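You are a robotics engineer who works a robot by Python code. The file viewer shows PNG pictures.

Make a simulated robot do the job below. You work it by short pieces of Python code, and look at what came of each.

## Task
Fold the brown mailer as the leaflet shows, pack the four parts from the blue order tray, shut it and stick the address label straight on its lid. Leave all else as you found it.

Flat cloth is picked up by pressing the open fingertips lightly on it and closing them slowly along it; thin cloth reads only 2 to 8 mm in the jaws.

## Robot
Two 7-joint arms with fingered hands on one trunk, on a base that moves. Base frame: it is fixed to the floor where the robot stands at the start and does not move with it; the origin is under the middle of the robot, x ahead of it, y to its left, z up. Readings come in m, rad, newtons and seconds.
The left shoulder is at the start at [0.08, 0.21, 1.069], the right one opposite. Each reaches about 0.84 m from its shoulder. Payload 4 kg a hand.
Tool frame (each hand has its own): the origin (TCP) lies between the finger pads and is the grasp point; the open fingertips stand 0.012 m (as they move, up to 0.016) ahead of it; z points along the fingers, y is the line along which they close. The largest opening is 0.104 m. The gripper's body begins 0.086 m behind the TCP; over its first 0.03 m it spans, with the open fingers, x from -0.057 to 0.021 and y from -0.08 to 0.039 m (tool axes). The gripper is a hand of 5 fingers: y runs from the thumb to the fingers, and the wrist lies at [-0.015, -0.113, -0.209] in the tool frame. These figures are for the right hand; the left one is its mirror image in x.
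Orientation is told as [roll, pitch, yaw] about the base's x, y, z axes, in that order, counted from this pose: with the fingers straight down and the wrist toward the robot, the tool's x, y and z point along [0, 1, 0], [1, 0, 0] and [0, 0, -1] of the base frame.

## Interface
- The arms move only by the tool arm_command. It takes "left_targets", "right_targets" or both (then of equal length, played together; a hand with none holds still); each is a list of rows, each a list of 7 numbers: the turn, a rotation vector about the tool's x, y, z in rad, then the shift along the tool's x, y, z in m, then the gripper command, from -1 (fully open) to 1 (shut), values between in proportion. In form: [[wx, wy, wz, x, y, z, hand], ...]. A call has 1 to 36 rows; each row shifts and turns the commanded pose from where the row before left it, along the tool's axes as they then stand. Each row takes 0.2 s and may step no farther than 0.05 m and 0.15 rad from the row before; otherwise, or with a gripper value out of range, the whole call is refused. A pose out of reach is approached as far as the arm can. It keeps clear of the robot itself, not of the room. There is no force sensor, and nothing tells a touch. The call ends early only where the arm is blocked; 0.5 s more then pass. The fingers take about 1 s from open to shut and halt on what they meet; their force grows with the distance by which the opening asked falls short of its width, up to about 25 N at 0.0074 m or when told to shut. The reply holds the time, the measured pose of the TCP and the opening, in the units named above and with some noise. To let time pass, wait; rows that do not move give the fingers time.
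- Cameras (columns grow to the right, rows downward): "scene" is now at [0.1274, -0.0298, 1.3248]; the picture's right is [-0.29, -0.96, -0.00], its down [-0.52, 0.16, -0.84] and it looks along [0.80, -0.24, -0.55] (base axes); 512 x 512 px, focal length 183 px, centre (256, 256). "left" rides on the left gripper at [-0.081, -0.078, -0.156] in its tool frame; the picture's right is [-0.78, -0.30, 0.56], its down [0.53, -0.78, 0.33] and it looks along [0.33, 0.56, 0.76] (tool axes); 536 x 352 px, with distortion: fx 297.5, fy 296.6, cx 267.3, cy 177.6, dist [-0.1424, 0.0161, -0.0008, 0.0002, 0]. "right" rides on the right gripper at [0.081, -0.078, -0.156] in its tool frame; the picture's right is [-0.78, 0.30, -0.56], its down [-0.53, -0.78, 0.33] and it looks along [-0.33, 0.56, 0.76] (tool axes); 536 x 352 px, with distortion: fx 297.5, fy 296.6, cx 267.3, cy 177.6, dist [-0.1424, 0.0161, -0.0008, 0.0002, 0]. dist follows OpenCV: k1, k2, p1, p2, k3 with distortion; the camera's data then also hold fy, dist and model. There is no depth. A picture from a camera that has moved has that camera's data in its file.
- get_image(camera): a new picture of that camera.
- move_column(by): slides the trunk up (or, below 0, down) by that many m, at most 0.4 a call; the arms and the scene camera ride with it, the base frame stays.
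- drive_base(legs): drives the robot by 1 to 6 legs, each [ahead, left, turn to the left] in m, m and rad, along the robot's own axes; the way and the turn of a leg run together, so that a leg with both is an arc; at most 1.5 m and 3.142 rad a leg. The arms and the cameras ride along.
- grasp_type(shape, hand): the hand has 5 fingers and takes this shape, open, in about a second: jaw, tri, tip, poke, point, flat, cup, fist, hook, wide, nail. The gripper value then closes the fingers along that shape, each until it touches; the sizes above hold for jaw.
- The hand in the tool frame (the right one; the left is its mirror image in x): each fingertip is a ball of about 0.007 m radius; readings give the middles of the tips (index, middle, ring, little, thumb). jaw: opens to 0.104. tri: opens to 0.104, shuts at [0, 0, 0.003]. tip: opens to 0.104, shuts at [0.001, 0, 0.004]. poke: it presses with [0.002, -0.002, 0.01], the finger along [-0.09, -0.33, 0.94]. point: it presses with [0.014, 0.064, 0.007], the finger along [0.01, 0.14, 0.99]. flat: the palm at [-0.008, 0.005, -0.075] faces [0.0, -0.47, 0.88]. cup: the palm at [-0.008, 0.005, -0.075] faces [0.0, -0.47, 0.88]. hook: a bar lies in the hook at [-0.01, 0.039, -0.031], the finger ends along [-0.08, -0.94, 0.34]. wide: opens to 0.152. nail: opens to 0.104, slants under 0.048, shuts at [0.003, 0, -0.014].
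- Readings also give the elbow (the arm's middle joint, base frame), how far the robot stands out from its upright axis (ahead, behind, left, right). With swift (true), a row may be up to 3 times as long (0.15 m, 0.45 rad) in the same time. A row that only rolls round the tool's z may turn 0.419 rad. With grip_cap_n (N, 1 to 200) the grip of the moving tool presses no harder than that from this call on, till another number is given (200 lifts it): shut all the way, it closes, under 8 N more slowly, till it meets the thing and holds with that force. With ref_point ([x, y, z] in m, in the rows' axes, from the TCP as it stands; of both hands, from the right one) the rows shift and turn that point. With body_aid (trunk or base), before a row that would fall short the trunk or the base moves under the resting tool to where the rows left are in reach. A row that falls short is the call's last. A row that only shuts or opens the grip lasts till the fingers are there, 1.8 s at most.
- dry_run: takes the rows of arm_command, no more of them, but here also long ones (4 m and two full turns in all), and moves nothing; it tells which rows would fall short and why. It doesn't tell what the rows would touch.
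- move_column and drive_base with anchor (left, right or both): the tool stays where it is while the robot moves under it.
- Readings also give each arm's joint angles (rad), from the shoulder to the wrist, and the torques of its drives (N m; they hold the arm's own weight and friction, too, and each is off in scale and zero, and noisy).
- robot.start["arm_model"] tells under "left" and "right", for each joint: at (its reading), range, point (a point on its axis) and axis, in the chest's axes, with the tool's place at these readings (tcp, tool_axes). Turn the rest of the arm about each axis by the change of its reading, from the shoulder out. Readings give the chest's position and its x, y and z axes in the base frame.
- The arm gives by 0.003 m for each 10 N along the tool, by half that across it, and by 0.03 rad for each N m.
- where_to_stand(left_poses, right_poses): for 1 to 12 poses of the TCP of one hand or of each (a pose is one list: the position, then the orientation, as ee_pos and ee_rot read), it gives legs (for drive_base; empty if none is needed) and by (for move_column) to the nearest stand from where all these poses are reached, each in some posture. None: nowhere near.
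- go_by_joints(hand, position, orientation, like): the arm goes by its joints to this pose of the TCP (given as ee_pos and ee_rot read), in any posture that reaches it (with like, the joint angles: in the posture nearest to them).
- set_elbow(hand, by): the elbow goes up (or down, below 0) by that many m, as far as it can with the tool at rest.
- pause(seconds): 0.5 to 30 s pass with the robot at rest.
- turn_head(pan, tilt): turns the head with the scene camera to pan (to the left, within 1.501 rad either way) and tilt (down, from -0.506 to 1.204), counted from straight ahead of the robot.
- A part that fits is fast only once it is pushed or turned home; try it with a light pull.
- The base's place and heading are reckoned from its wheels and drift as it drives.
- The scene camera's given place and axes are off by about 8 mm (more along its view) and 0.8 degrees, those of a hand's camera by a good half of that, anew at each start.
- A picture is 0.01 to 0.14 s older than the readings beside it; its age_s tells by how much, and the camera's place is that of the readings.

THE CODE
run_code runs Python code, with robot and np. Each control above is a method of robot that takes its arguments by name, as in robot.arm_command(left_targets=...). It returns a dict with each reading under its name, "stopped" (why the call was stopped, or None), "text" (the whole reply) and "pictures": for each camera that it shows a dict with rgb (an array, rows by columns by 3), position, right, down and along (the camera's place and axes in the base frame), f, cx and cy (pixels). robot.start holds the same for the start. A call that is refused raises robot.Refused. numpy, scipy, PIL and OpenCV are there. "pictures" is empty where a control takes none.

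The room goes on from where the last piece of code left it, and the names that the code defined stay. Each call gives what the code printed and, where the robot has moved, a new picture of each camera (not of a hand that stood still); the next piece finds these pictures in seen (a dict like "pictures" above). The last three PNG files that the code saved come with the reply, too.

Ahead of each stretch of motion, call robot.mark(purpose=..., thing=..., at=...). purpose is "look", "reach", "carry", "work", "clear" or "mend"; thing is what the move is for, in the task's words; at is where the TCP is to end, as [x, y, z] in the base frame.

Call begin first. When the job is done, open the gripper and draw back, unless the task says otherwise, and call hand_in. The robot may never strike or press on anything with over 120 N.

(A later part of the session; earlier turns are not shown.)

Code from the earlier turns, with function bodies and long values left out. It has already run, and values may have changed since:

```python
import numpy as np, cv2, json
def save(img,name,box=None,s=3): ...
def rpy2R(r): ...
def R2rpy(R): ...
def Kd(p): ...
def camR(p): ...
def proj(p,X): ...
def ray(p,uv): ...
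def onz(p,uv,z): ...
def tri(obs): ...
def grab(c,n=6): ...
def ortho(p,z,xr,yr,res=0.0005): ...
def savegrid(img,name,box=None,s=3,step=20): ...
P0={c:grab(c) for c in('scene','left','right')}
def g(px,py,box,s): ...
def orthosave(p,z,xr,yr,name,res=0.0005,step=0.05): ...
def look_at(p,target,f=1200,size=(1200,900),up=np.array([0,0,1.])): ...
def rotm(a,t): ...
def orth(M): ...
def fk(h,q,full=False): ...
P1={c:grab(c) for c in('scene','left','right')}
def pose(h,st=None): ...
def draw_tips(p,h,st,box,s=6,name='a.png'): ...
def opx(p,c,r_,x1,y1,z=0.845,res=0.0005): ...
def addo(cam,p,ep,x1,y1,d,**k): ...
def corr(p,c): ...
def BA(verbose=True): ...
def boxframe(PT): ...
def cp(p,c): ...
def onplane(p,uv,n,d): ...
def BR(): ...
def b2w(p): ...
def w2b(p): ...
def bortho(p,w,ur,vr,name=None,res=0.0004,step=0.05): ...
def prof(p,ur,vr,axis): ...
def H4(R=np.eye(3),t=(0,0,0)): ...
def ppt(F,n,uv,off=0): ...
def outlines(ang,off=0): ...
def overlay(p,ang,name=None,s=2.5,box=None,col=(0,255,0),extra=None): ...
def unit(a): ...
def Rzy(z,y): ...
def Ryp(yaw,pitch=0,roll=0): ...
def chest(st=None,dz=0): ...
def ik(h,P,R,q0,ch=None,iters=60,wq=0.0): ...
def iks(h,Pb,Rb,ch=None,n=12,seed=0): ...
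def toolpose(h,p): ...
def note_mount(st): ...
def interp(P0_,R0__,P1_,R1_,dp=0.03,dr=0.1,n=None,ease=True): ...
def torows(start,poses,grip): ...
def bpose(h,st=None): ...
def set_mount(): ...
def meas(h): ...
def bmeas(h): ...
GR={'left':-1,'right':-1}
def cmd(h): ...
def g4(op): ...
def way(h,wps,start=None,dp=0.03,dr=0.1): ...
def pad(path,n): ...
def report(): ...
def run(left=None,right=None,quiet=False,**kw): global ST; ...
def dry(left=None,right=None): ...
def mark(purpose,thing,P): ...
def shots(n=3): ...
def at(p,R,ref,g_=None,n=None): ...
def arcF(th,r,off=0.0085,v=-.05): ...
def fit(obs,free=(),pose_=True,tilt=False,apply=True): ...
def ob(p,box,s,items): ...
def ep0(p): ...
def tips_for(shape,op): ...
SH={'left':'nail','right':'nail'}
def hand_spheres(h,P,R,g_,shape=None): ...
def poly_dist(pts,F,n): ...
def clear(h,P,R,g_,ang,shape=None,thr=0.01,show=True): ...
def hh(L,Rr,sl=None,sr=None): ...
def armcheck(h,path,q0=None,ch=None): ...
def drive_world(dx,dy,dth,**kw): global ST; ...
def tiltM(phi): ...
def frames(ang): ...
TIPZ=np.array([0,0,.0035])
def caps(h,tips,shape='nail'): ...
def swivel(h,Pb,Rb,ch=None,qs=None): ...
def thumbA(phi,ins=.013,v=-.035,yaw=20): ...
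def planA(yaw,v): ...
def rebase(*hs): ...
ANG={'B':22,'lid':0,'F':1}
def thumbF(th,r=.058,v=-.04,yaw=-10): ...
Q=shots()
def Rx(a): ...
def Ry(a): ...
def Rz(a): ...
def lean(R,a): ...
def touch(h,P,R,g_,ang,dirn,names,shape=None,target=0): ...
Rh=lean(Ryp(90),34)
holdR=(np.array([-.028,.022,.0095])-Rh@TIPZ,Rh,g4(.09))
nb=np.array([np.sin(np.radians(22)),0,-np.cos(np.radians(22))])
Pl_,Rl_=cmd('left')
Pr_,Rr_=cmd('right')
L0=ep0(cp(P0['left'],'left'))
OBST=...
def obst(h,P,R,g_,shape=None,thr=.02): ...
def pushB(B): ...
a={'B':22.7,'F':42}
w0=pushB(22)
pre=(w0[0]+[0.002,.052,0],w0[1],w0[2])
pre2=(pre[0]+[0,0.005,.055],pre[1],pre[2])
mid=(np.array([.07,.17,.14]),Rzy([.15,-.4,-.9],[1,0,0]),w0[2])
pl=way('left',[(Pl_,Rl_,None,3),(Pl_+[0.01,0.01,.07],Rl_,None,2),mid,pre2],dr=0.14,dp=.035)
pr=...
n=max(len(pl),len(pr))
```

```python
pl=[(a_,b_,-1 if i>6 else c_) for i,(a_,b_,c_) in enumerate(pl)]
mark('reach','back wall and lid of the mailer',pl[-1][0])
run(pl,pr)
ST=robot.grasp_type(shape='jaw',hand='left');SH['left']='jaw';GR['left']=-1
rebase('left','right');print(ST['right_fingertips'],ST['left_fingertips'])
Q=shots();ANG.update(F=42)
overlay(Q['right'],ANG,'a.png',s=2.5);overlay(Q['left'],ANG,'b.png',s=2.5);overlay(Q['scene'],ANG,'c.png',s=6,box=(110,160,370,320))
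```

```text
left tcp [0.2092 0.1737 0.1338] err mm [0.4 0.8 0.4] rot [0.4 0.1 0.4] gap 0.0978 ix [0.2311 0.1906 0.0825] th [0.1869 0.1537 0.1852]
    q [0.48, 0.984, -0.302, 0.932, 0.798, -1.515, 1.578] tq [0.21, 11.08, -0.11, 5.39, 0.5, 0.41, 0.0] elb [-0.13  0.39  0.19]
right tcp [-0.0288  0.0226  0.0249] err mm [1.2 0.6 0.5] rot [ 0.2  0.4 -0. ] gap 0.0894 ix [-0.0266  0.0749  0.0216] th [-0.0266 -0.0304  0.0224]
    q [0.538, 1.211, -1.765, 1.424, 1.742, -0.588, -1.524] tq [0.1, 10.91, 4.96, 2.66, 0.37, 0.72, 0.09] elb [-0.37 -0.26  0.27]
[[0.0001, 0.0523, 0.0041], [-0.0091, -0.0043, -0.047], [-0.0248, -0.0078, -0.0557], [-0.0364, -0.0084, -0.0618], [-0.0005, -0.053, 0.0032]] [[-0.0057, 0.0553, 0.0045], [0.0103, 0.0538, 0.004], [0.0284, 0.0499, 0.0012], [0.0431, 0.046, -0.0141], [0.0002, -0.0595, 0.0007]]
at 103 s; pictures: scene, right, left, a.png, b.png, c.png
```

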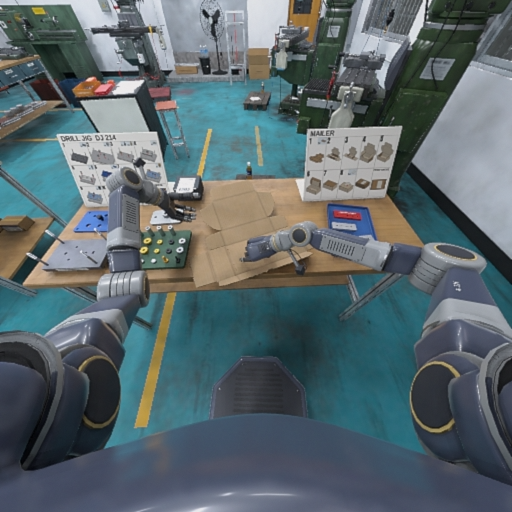

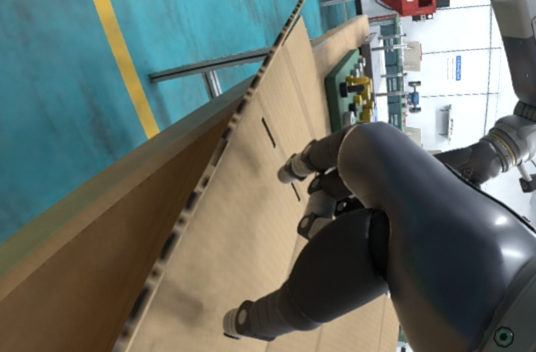

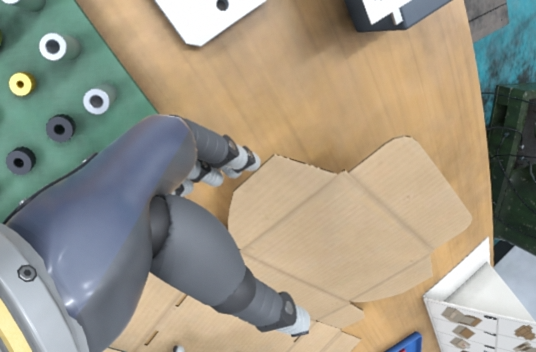

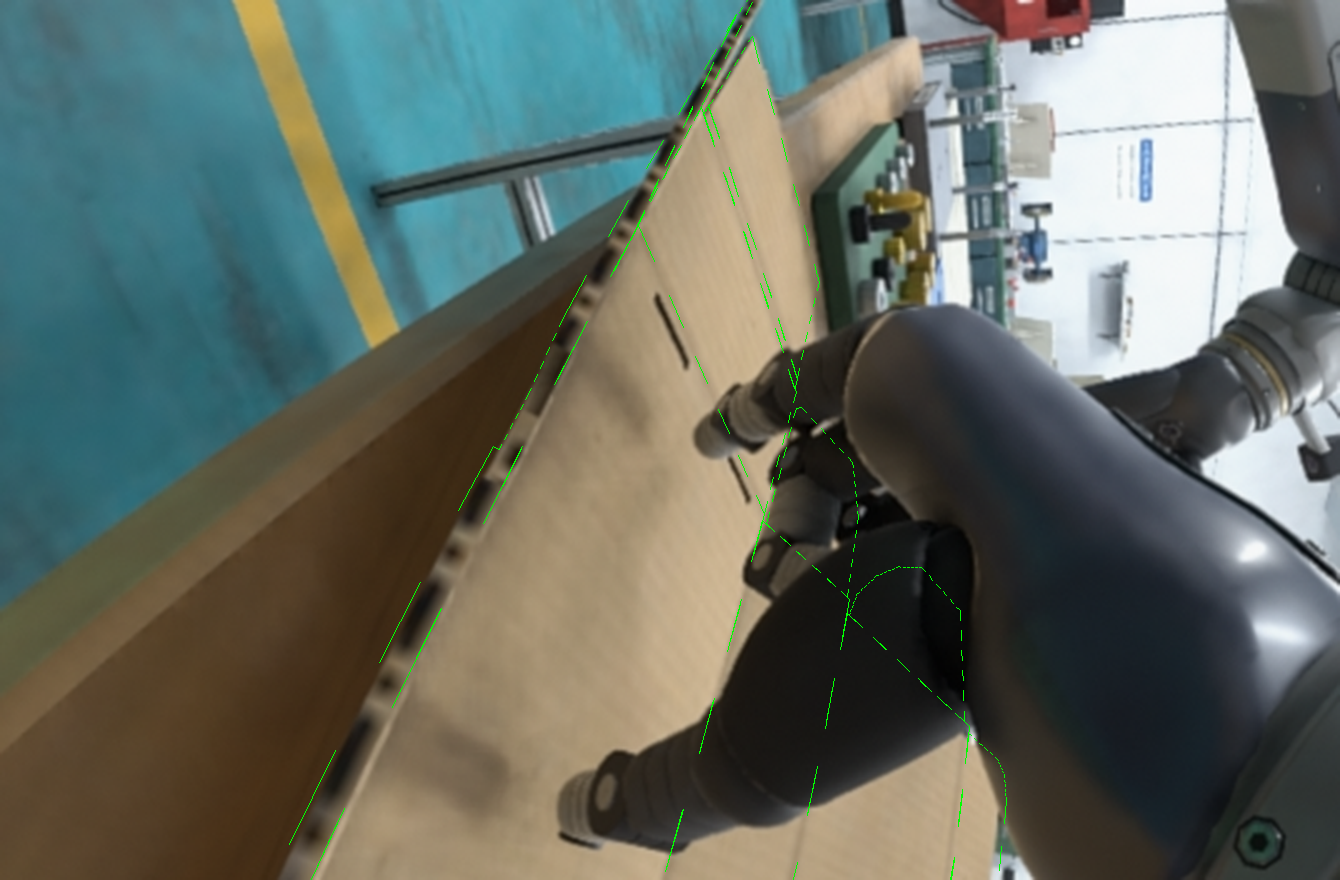

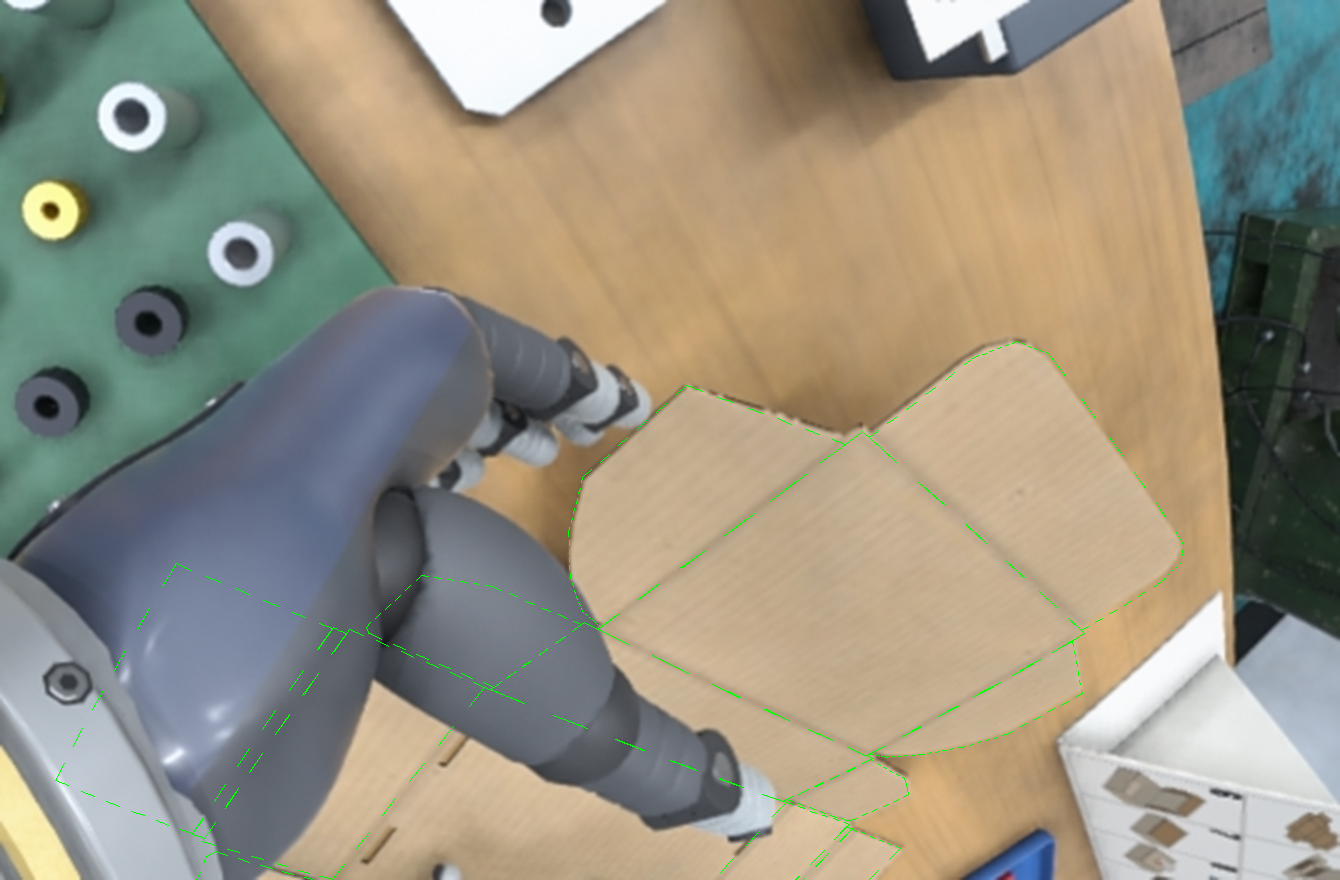

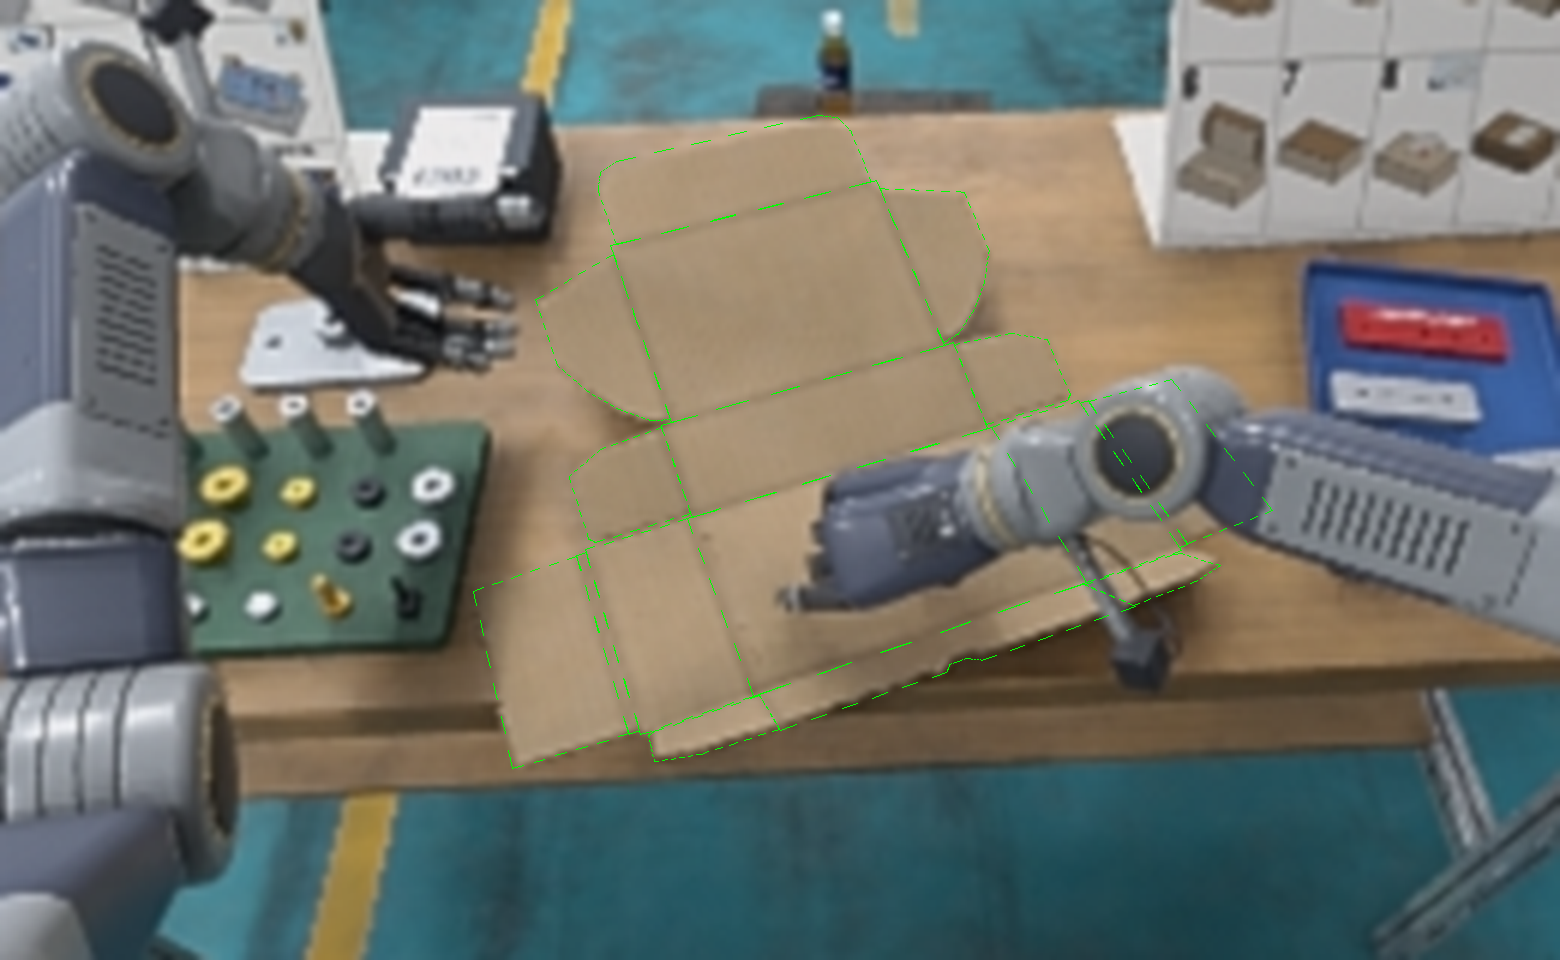

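```python
ANG.update(F=44)
pl=way('left',[(pre[0],pre[1],pre[2],3),(w0[0]+nb*.002,w0[1],None,3)])+[pushB(B) for B in(28,35,42,50,58,66,74)]
pr=way('right',[(holdR[0]+[0,0,-.008],Rh,None,3)])
mark('work','back wall of the mailer',pl[-1][0])
run(pl,pr);print(ST['right_fingertips'],ST['left_fingertips'])
Q=shots();ANG.update(B=66,lid=10,dL=10)
overlay(Q['right'],ANG,'a.png',s=2.5);overlay(Q['left'],ANG,'b.png',s=2.5);overlay(Q['scene'],ANG,'c.png',s=6,box=(110,140,370,320))
```

```text
left tcp [0.0882 0.1095 0.1267] err mm [1.1 0.9 1.6] rot [-0.1 -0.4 -0.3] gap 0.0584 ix [0.1273 0.107  0.115 ] th [0.0643 0.1014 0.1365]
    q [0.517, 0.346, -0.377, 1.653, 0.75, -1.066, 1.073] tq [-1.04, 6.67, -1.15, 5.73, 1.11, 0.65, -0.19] elb [-0.28  0.38  0.09]
right tcp [-0.0293  0.0243  0.0107] err mm [0.6 2.3 6.3] rot [ 0.3 -0.6 -0.1] gap 0.0942 ix [-0.0229  0.0712  0.0082] th [-0.023  -0.0233  0.0097]
    q [0.541, 1.175, -1.784, 1.4, 1.751, -0.553, -1.578] tq [-0.4, 7.87, -0.3, 0.55, -0.17, -0.53, 0.3] elb [-0.38 -0.26  0.26]
[[-0.0037, 0.0469, 0.0059], [-0.0084, -0.0032, -0.0528], [-0.0259, -0.0062, -0.0599], [-0.0371, -0.008, -0.0666], [-0.0048, -0.0476, 0.0043]] [[-0.0064, 0.04, 0.0058], [0.0108, 0.0424, 0.0041], [0.0273, 0.0435, -0.0005], [0.0427, 0.0443, -0.0142], [-0.001, -0.0266, 0.0049]]
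at 107 s; pictures: scene, right, left, a.png, b.png, c.png
```

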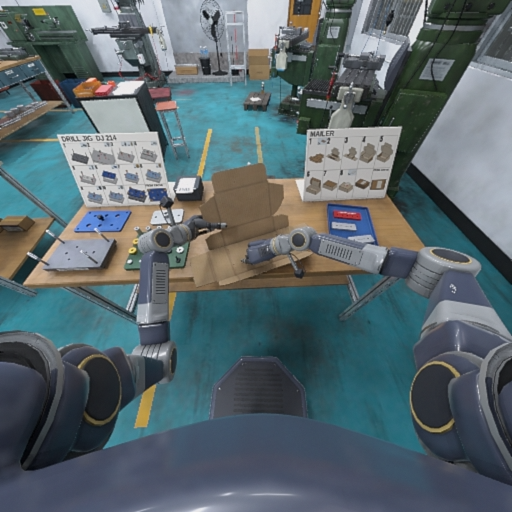

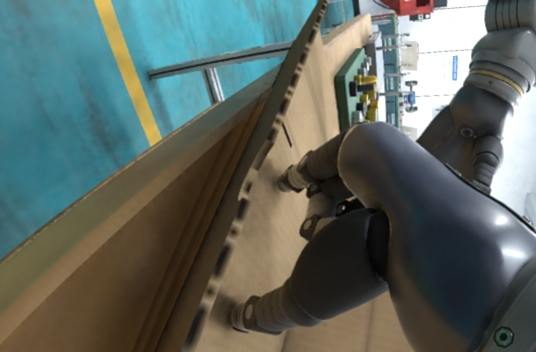

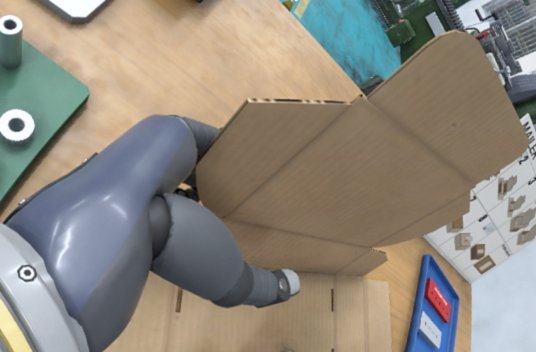

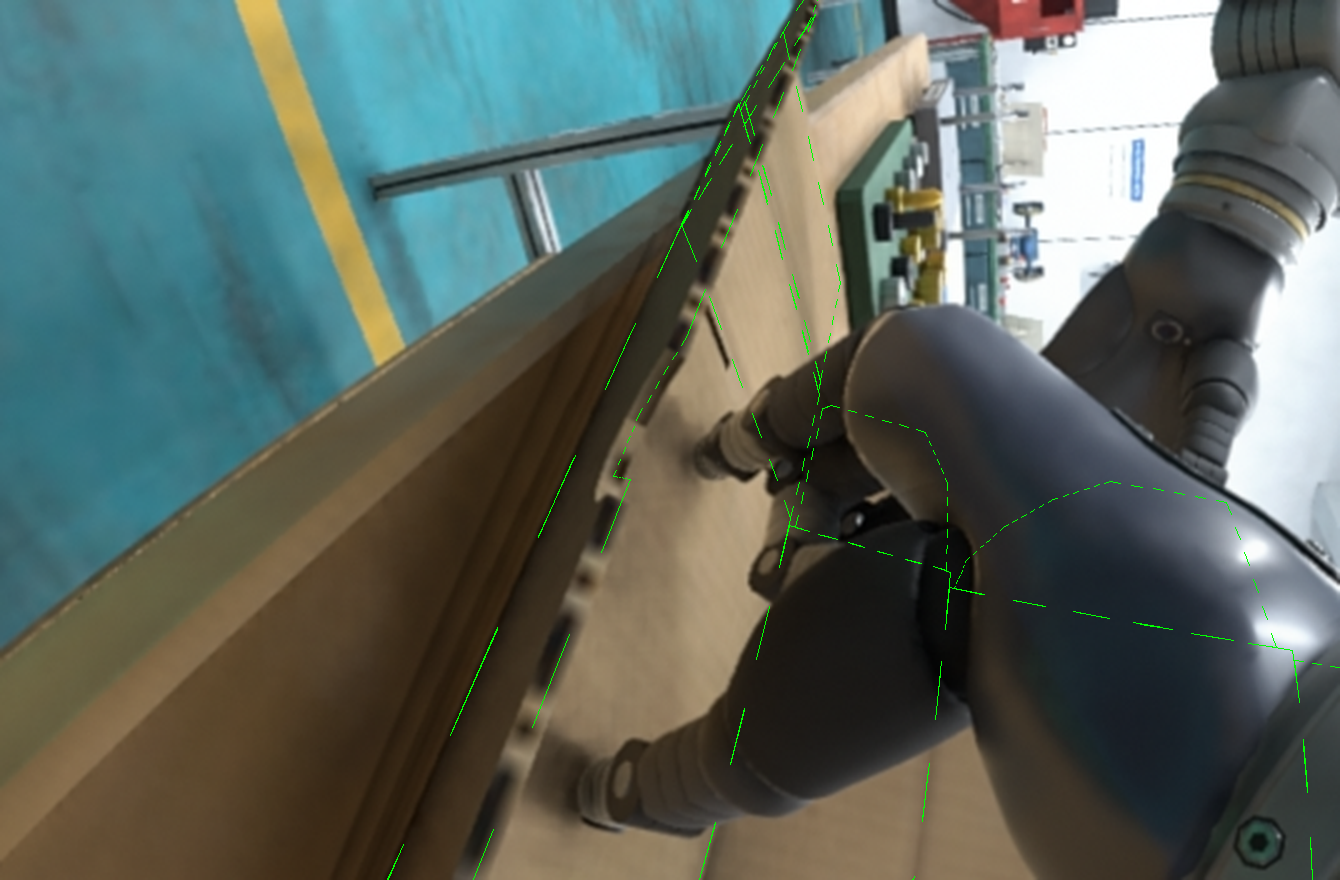

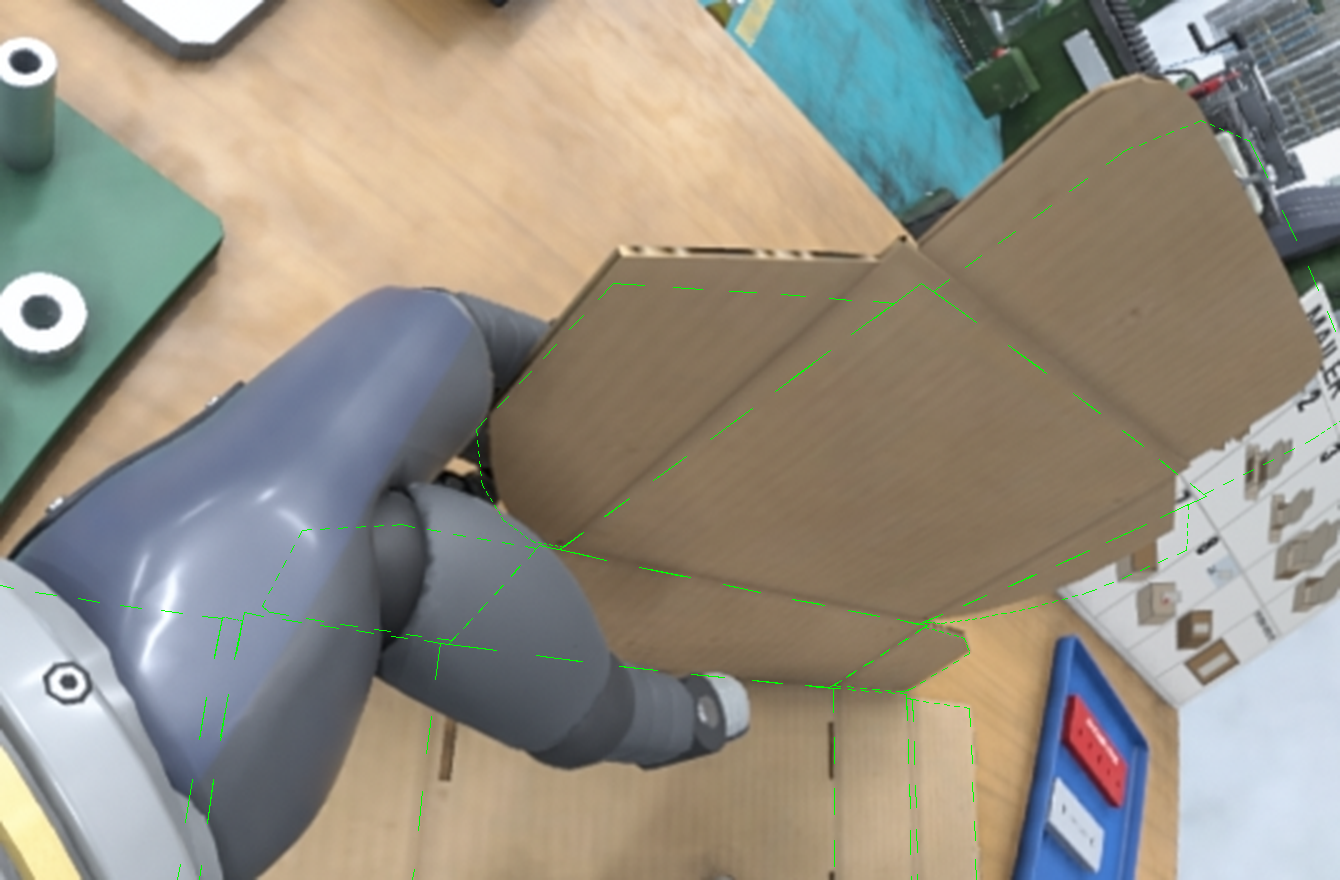

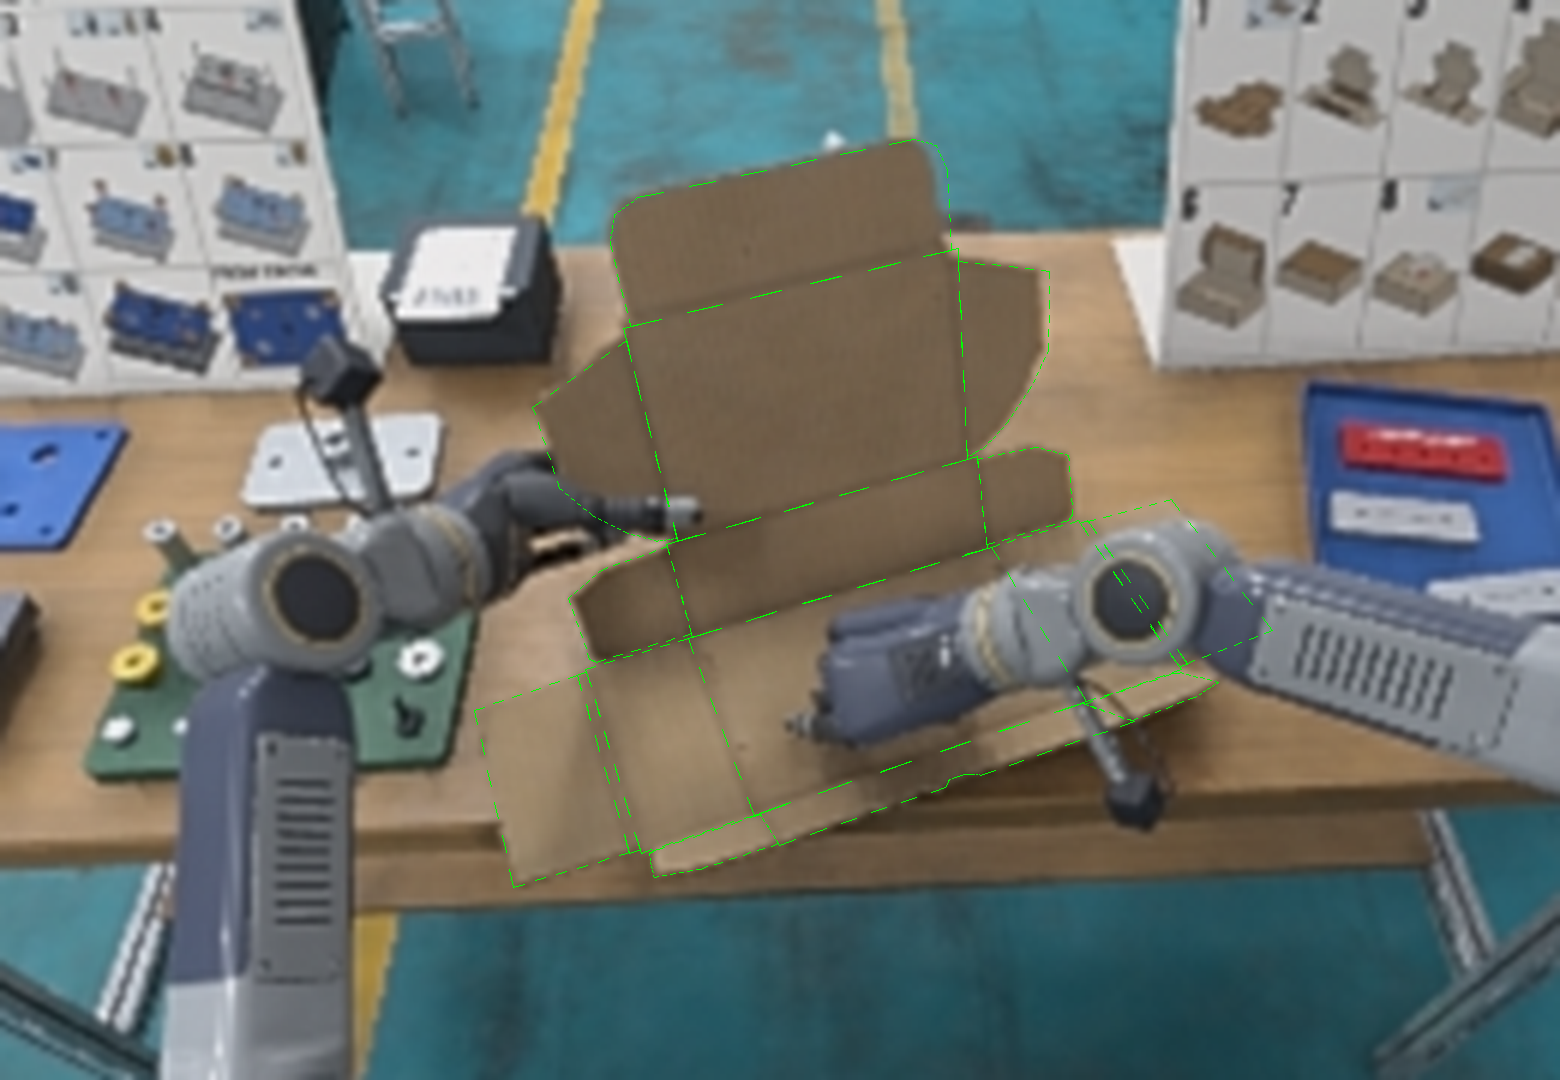

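```python
pl=[pushB(B) for B in(82,90,98,106,114,122)]
pl=[(a_,b_,g4(.07)) for a_,b_,c_ in pl]
pr=[(*cmd('right'),GR['right'])]
mark('work','back wall of the mailer',pl[-1][0])
run(pl,pr);print(ST['right_fingertips'],ST['left_fingertips'])
Q=shots();ANG.update(B=115,lid=6,dL=8)
overlay(Q['right'],ANG,'a.png',s=2.5);overlay(Q['left'],ANG,'b.png',s=2.5);overlay(Q['scene'],ANG,'c.png',s=6,box=(110,140,370,320))
```

```text
left tcp [0.     0.1099 0.0997] err mm [-0.2  1.3  4.3] rot [-0.2 -0.2 -0.1] gap 0.0686 ix [0.0407 0.1023 0.1098] th [-0.0425  0.1095  0.0926]
    q [0.597, -0.059, -0.358, 1.778, 1.143, -0.834, 0.068] tq [-1.13, 2.39, -1.6, 4.84, 0.63, -0.16, -0.06] elb [-0.4   0.36  0.07]
right tcp [-0.0295  0.0235  0.01  ] err mm [0.4 1.5 5.6] rot [ 0.4 -0.8  0. ] gap 0.0906 ix [-0.0243  0.0618  0.0055] th [-0.0231 -0.0171  0.0093]
    q [0.539, 1.175, -1.782, 1.4, 1.752, -0.553, -1.58] tq [0.73, 7.09, -0.55, -0.76, -0.28, -1.02, 0.21] elb [-0.38 -0.26  0.26]
[[-0.0016, 0.0383, 0.0069], [-0.0095, -0.0023, -0.0579], [-0.0247, -0.0035, -0.0663], [-0.0369, -0.0053, -0.0709], [-0.005, -0.0406, 0.004]] [[-0.0061, 0.042, 0.0037], [0.0109, 0.0438, 0.0041], [0.0277, 0.0424, -0.0005], [0.0426, 0.0435, -0.013], [0.0004, -0.043, 0.0028]]
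at 109 s; pictures: scene, left, a.png, b.png, c.png
```

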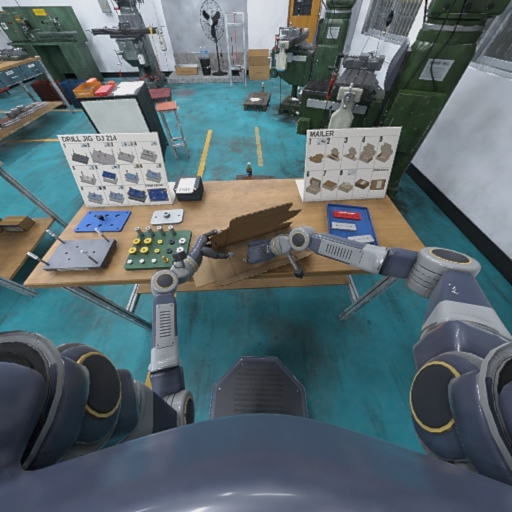

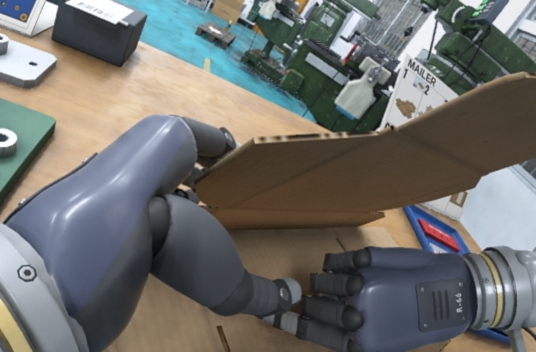

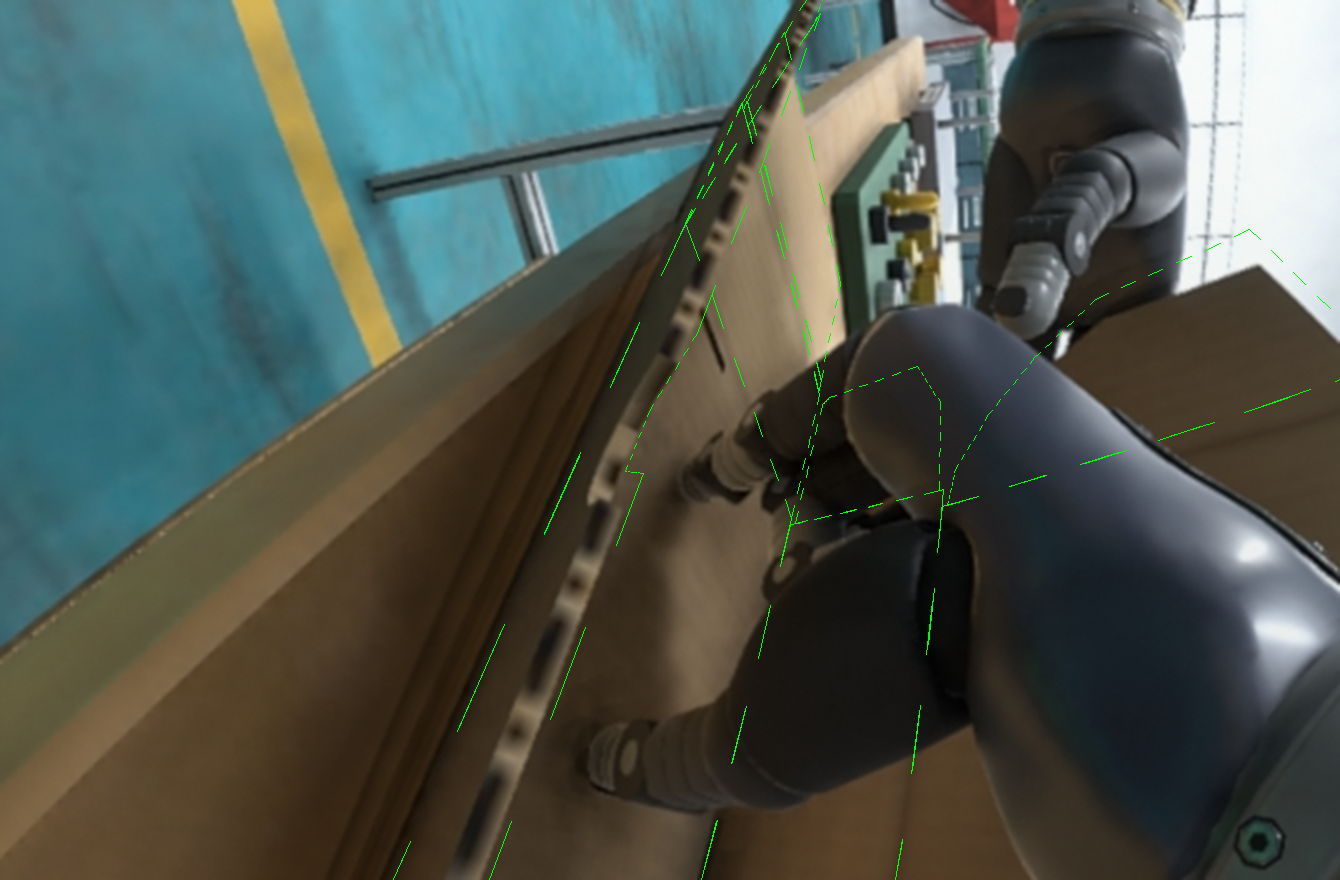

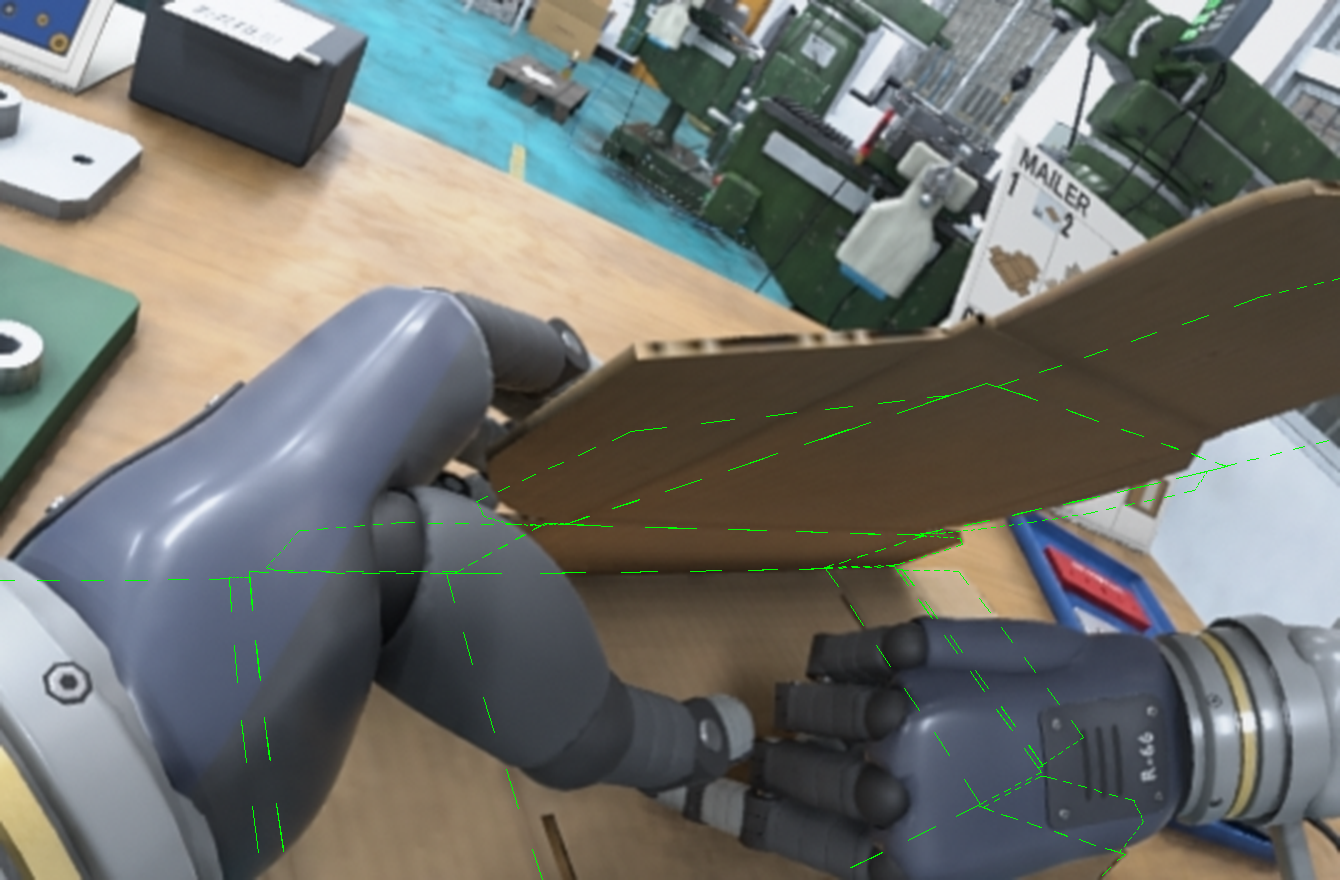

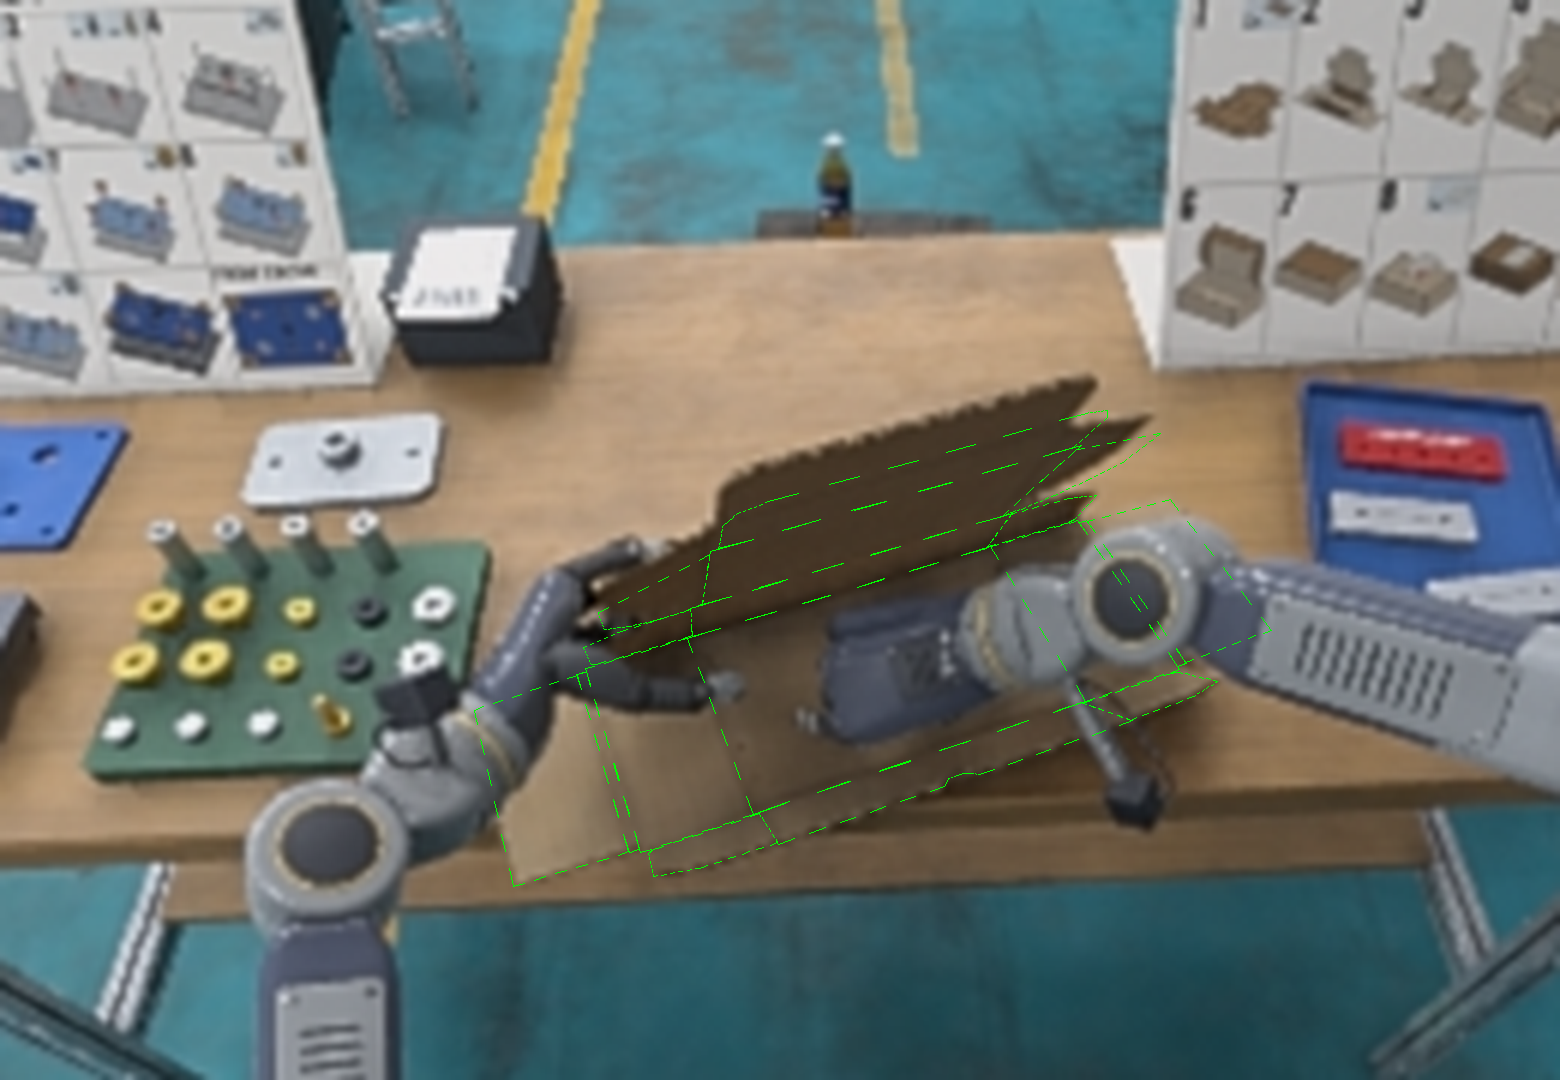

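```python
o=ob(Q['left'],(0,0),2.5,[((637,352),'dL',(.263,.167),0),((975,322),'lid',(.2906,.1044),0),((1205,440),'lid',(.2906,-.1044)),((827,568),'base',(.076,-.112)),((962,536),'eBR',(.1275,-.1825)),((900,530),'B',((.1453,0),(.1453,-.1))),((620,522),'B',((.1453,0),(.1453,.1))),((620,574),'base',((.0746,0),(.0746,.1))),((548,816),'base',(-.024,.109))])+ob(Q['scene'],(110,140),6,[((1152,415),'dR',(.263,-.167)),((512,886),'IL',(-.0685,.263)),((475,711),'IL',(.0685,.263)),((900,420),'tuck',((.357,0),(.357,.1)))])
fit(o,['B','lid','dL','tuck'])
```

```text
shift mm (box) [ 0.1 -1.9 -0. ] dyaw 0.61 tilt [0. 0.] {'B': np.float64(111.8), 'lid': np.float64(5.2), 'dL': np.float64(5.7), 'tuck': np.float64(-3.0)} res [-0.6  0.1  0.6 -0.1  4.6 -1.9 -1.9 -1.8 -0.4  1.4  0.8 -0.5 -1.1  0.3
 -0.   0.5 -0.2  1.   0.3  0.2  0.1  0. ]
at 109 s; pictures: none, as the robot has not moved
```

```python
def pB(B): 
    a_,b_,c_=pushB(B);return a_,b_,g4(.07)
def tipj(op,k=4): return np.array([0,-(op/2+.007),.003]) if k==4 else np.array([-.006,op/2+.007,.003])
def thumbF2(th,v=.03,yaw=-32,op=.03):
    p=ppt(frames({'F':th}),'F',(-.0746-np.interp(th,[44,90],[.060,.056]),v),-.009);return at(p,Ryp(yaw,np.interp(th,[44,100],[70,66])),tipj(op),g4(op))
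holdU=(np.array([.006,-.035,.0135]),Ryp(90),g4(.085))
for th in(44,60,80,100,120):
    a={'B':90,'F':th};w=thumbF2(th);print(th,clear('left',*w,a),clear('right',*holdU,a,thr=.02),hh(w,holdU))
p128=pB(128);print(clear('right',*holdR,{'B':119,'lid':5,'F':44},thr=.03),hh(p128,holdR))
out1=pB(96);out2=(out1[0]+[0,.085,.02],out1[1],out1[2])
f0=thumbF2(44);f00=(f0[0]+[-.035,.02,-.012],f0[1],f0[2])
via=(np.array([-.10,.21,.14]),Rzy([.45,-.75,-.45],[.9,.3,.3]),g4(.045));via2=(f00[0]+[-.03,.04,.03],f00[1],f00[2])
pl=way('left',[(*p128,2),(*p128,1),(*pB(118),1),(*pB(107),1),(*out1,1),(*out2,3),via,via2,f00],dr=.13)
pr=way('right',[(*cmd('right'),None,7),(holdR[0]+[0,0,.012],Rh,None,2),(holdU[0]+[0,0,.012],holdU[1],holdU[2],7)])
a={'B':90,'F':44};n=max(len(pl),len(pr));print(len(pl),len(pr),[hh(x,y) for x,y in zip(pad(pl,n),pad(pr,n))])
print([clear('left',*q,a)|obst('left',*q) for q in pl[6:]]);print([clear('right',*q,a) for q in pr[8:]])
armcheck('left',pl+[thumbF2(t) for t in range(44,121,10)]);dry(pl+[thumbF2(t) for t in range(44,121,10)],pr)
```

```text
44 {'F': (1, [0, -22, 2])} {'base': (0, [0, 50, 3]), 'B': (18, [-40, 27, -63]), 'lid': (10, [-44, 26, -83]), 'dR': (9, [-15, -100, -191]), 'table': (3, [0, 50, 3])} 93
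60 {'F': (1, [0, -22, 2])} {'base': (0, [0, 50, 3]), 'B': (18, [-40, 27, -63]), 'lid': (10, [-44, 26, -83]), 'dR': (9, [-15, -100, -191]), 'table': (3, [0, 50, 3])} 80
80 {'F': (1, [0, -22, 2])} {'base': (0, [0, 50, 3]), 'B': (18, [-40, 27, -63]), 'lid': (10, [-44, 26, -83]), 'dR': (9, [-15, -100, -191]), 'table': (3, [0, 50, 3])} 62
100 {'F': (1, [0, -22, 2])} {'base': (0, [0, 50, 3]), 'B': (18, [-40, 27, -63]), 'lid': (10, [-44, 26, -83]), 'dR': (9, [-15, -100, -191]), 'table': (3, [0, 50, 3])} 45
120 {'F': (1, [0, -22, 2])} {'base': (0, [0, 50, 3]), 'B': (18, [-40, 27, -63]), 'lid': (10, [-44, 26, -83]), 'dR': (9, [-15, -100, -191]), 'table': (3, [0, 50, 3])} 29
{'base': (0, [0, -52, 3]), 'lid': (28, [-44, 26, -83]), 'tuck': (24, [-15, -113, -209]), 'table': (3, [0, 52, 3])} 38
25 16 [40, 38, 38, 38, 41, 51, 77, 102, 129, 132, 140, 152, 171, 195, 194, 195, 187, 181, 176, 174, 173, 173, 176, 153, 131]
[{'dL': (-5, [11, 42, 4])}, {'dL': (-2, [-6, 42, 3])}, {}, {}, {}, {}, {}, {}, {}, {}, {}, {}, {}, {}, {}, {}, {}, {}, {}]
[{}, {}, {}, {}, {}, {}, {}, {}]
left ik err 0.0000 margin 0.24 elbow w 0.074 end q [-0.31 -0.17 -0.29  1.59  0.84  0.58 -0.9 ]
every row is in reach
left
at 109 s; pictures: scene
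```

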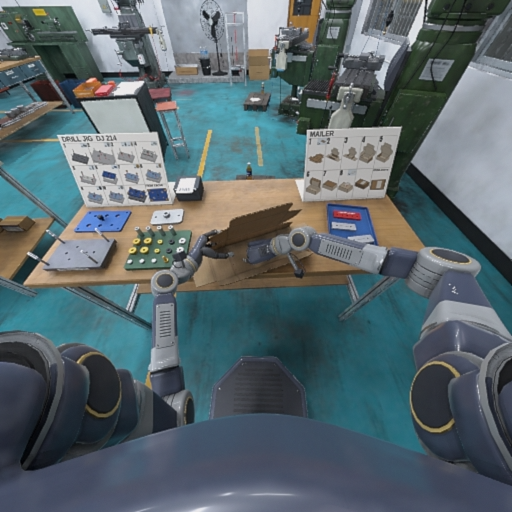

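```python
Ru=lean(Ryp(90),6);holdU=(np.array([.008,-.035,.0095])-Ru@TIPZ,Ru,g4(.085))
out1=pB(88);out2=(out1[0]+[0,.082,.02],out1[1],out1[2])
mark('work','back wall of the mailer',p128[0])
run(way('left',[(*p128,2)]),[(*cmd('right'),GR['right'])],quiet=True)
Qp=shots(2);ANG.update(B=118,lid=5);overlay(Qp['left'],ANG,'c.png',s=2.5)
pl=way('left',[(*pB(118),1),(*pB(108),1),(*pB(98),1),(*out1,1),(*out2,3),via,via2,f00],dr=.13)
pr=way('right',[(*cmd('right'),None,5),(holdR[0]+[0,0,.012],Rh,None,2),(holdU[0]+[0,0,.012],holdU[1],holdU[2],7)])
mark('reach','front wall of the mailer',pl[-1][0])
run(pl,pr);rebase('left','right')
Q=shots();ANG.update(B=90,lid=0,dL=0,tuck=0)
overlay(Q['left'],ANG,'a.png',s=2.5);overlay(Q['right'],ANG,'b.png',s=2.5)
```

```text
left tcp [-0.1555  0.0469  0.049 ] err mm [-0.5 -0.7  2.6] rot [-0.4 -0.2 -0.2] gap 0.0302 ix [-0.1504  0.0359  0.0679] th [-0.1594  0.0494  0.0258]
    q [-0.005, -0.442, -0.611, 1.536, 0.405, 0.862, -0.648] tq [-0.55, -0.16, -1.67, 6.37, -0.67, 0.87, 0.03] elb [-0.49  0.43  0.11]
right tcp [ 0.0075 -0.0345  0.0249] err mm [-0.2  0.5 -0.1] rot [-0.1 -0.1 -0.2] gap 0.0862 ix [0.0082 0.0155 0.0206] th [ 0.0081 -0.0847  0.0213]
    q [0.173, 1.316, -1.592, 0.654, 2.096, -1.255, -1.691] tq [0.36, 15.17, 3.32, 1.29, 0.76, 0.14, 0.13] elb [-0.29 -0.19  0.3 ]
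at 116 s; pictures: scene, right, left, c.png, a.png, b.png
```

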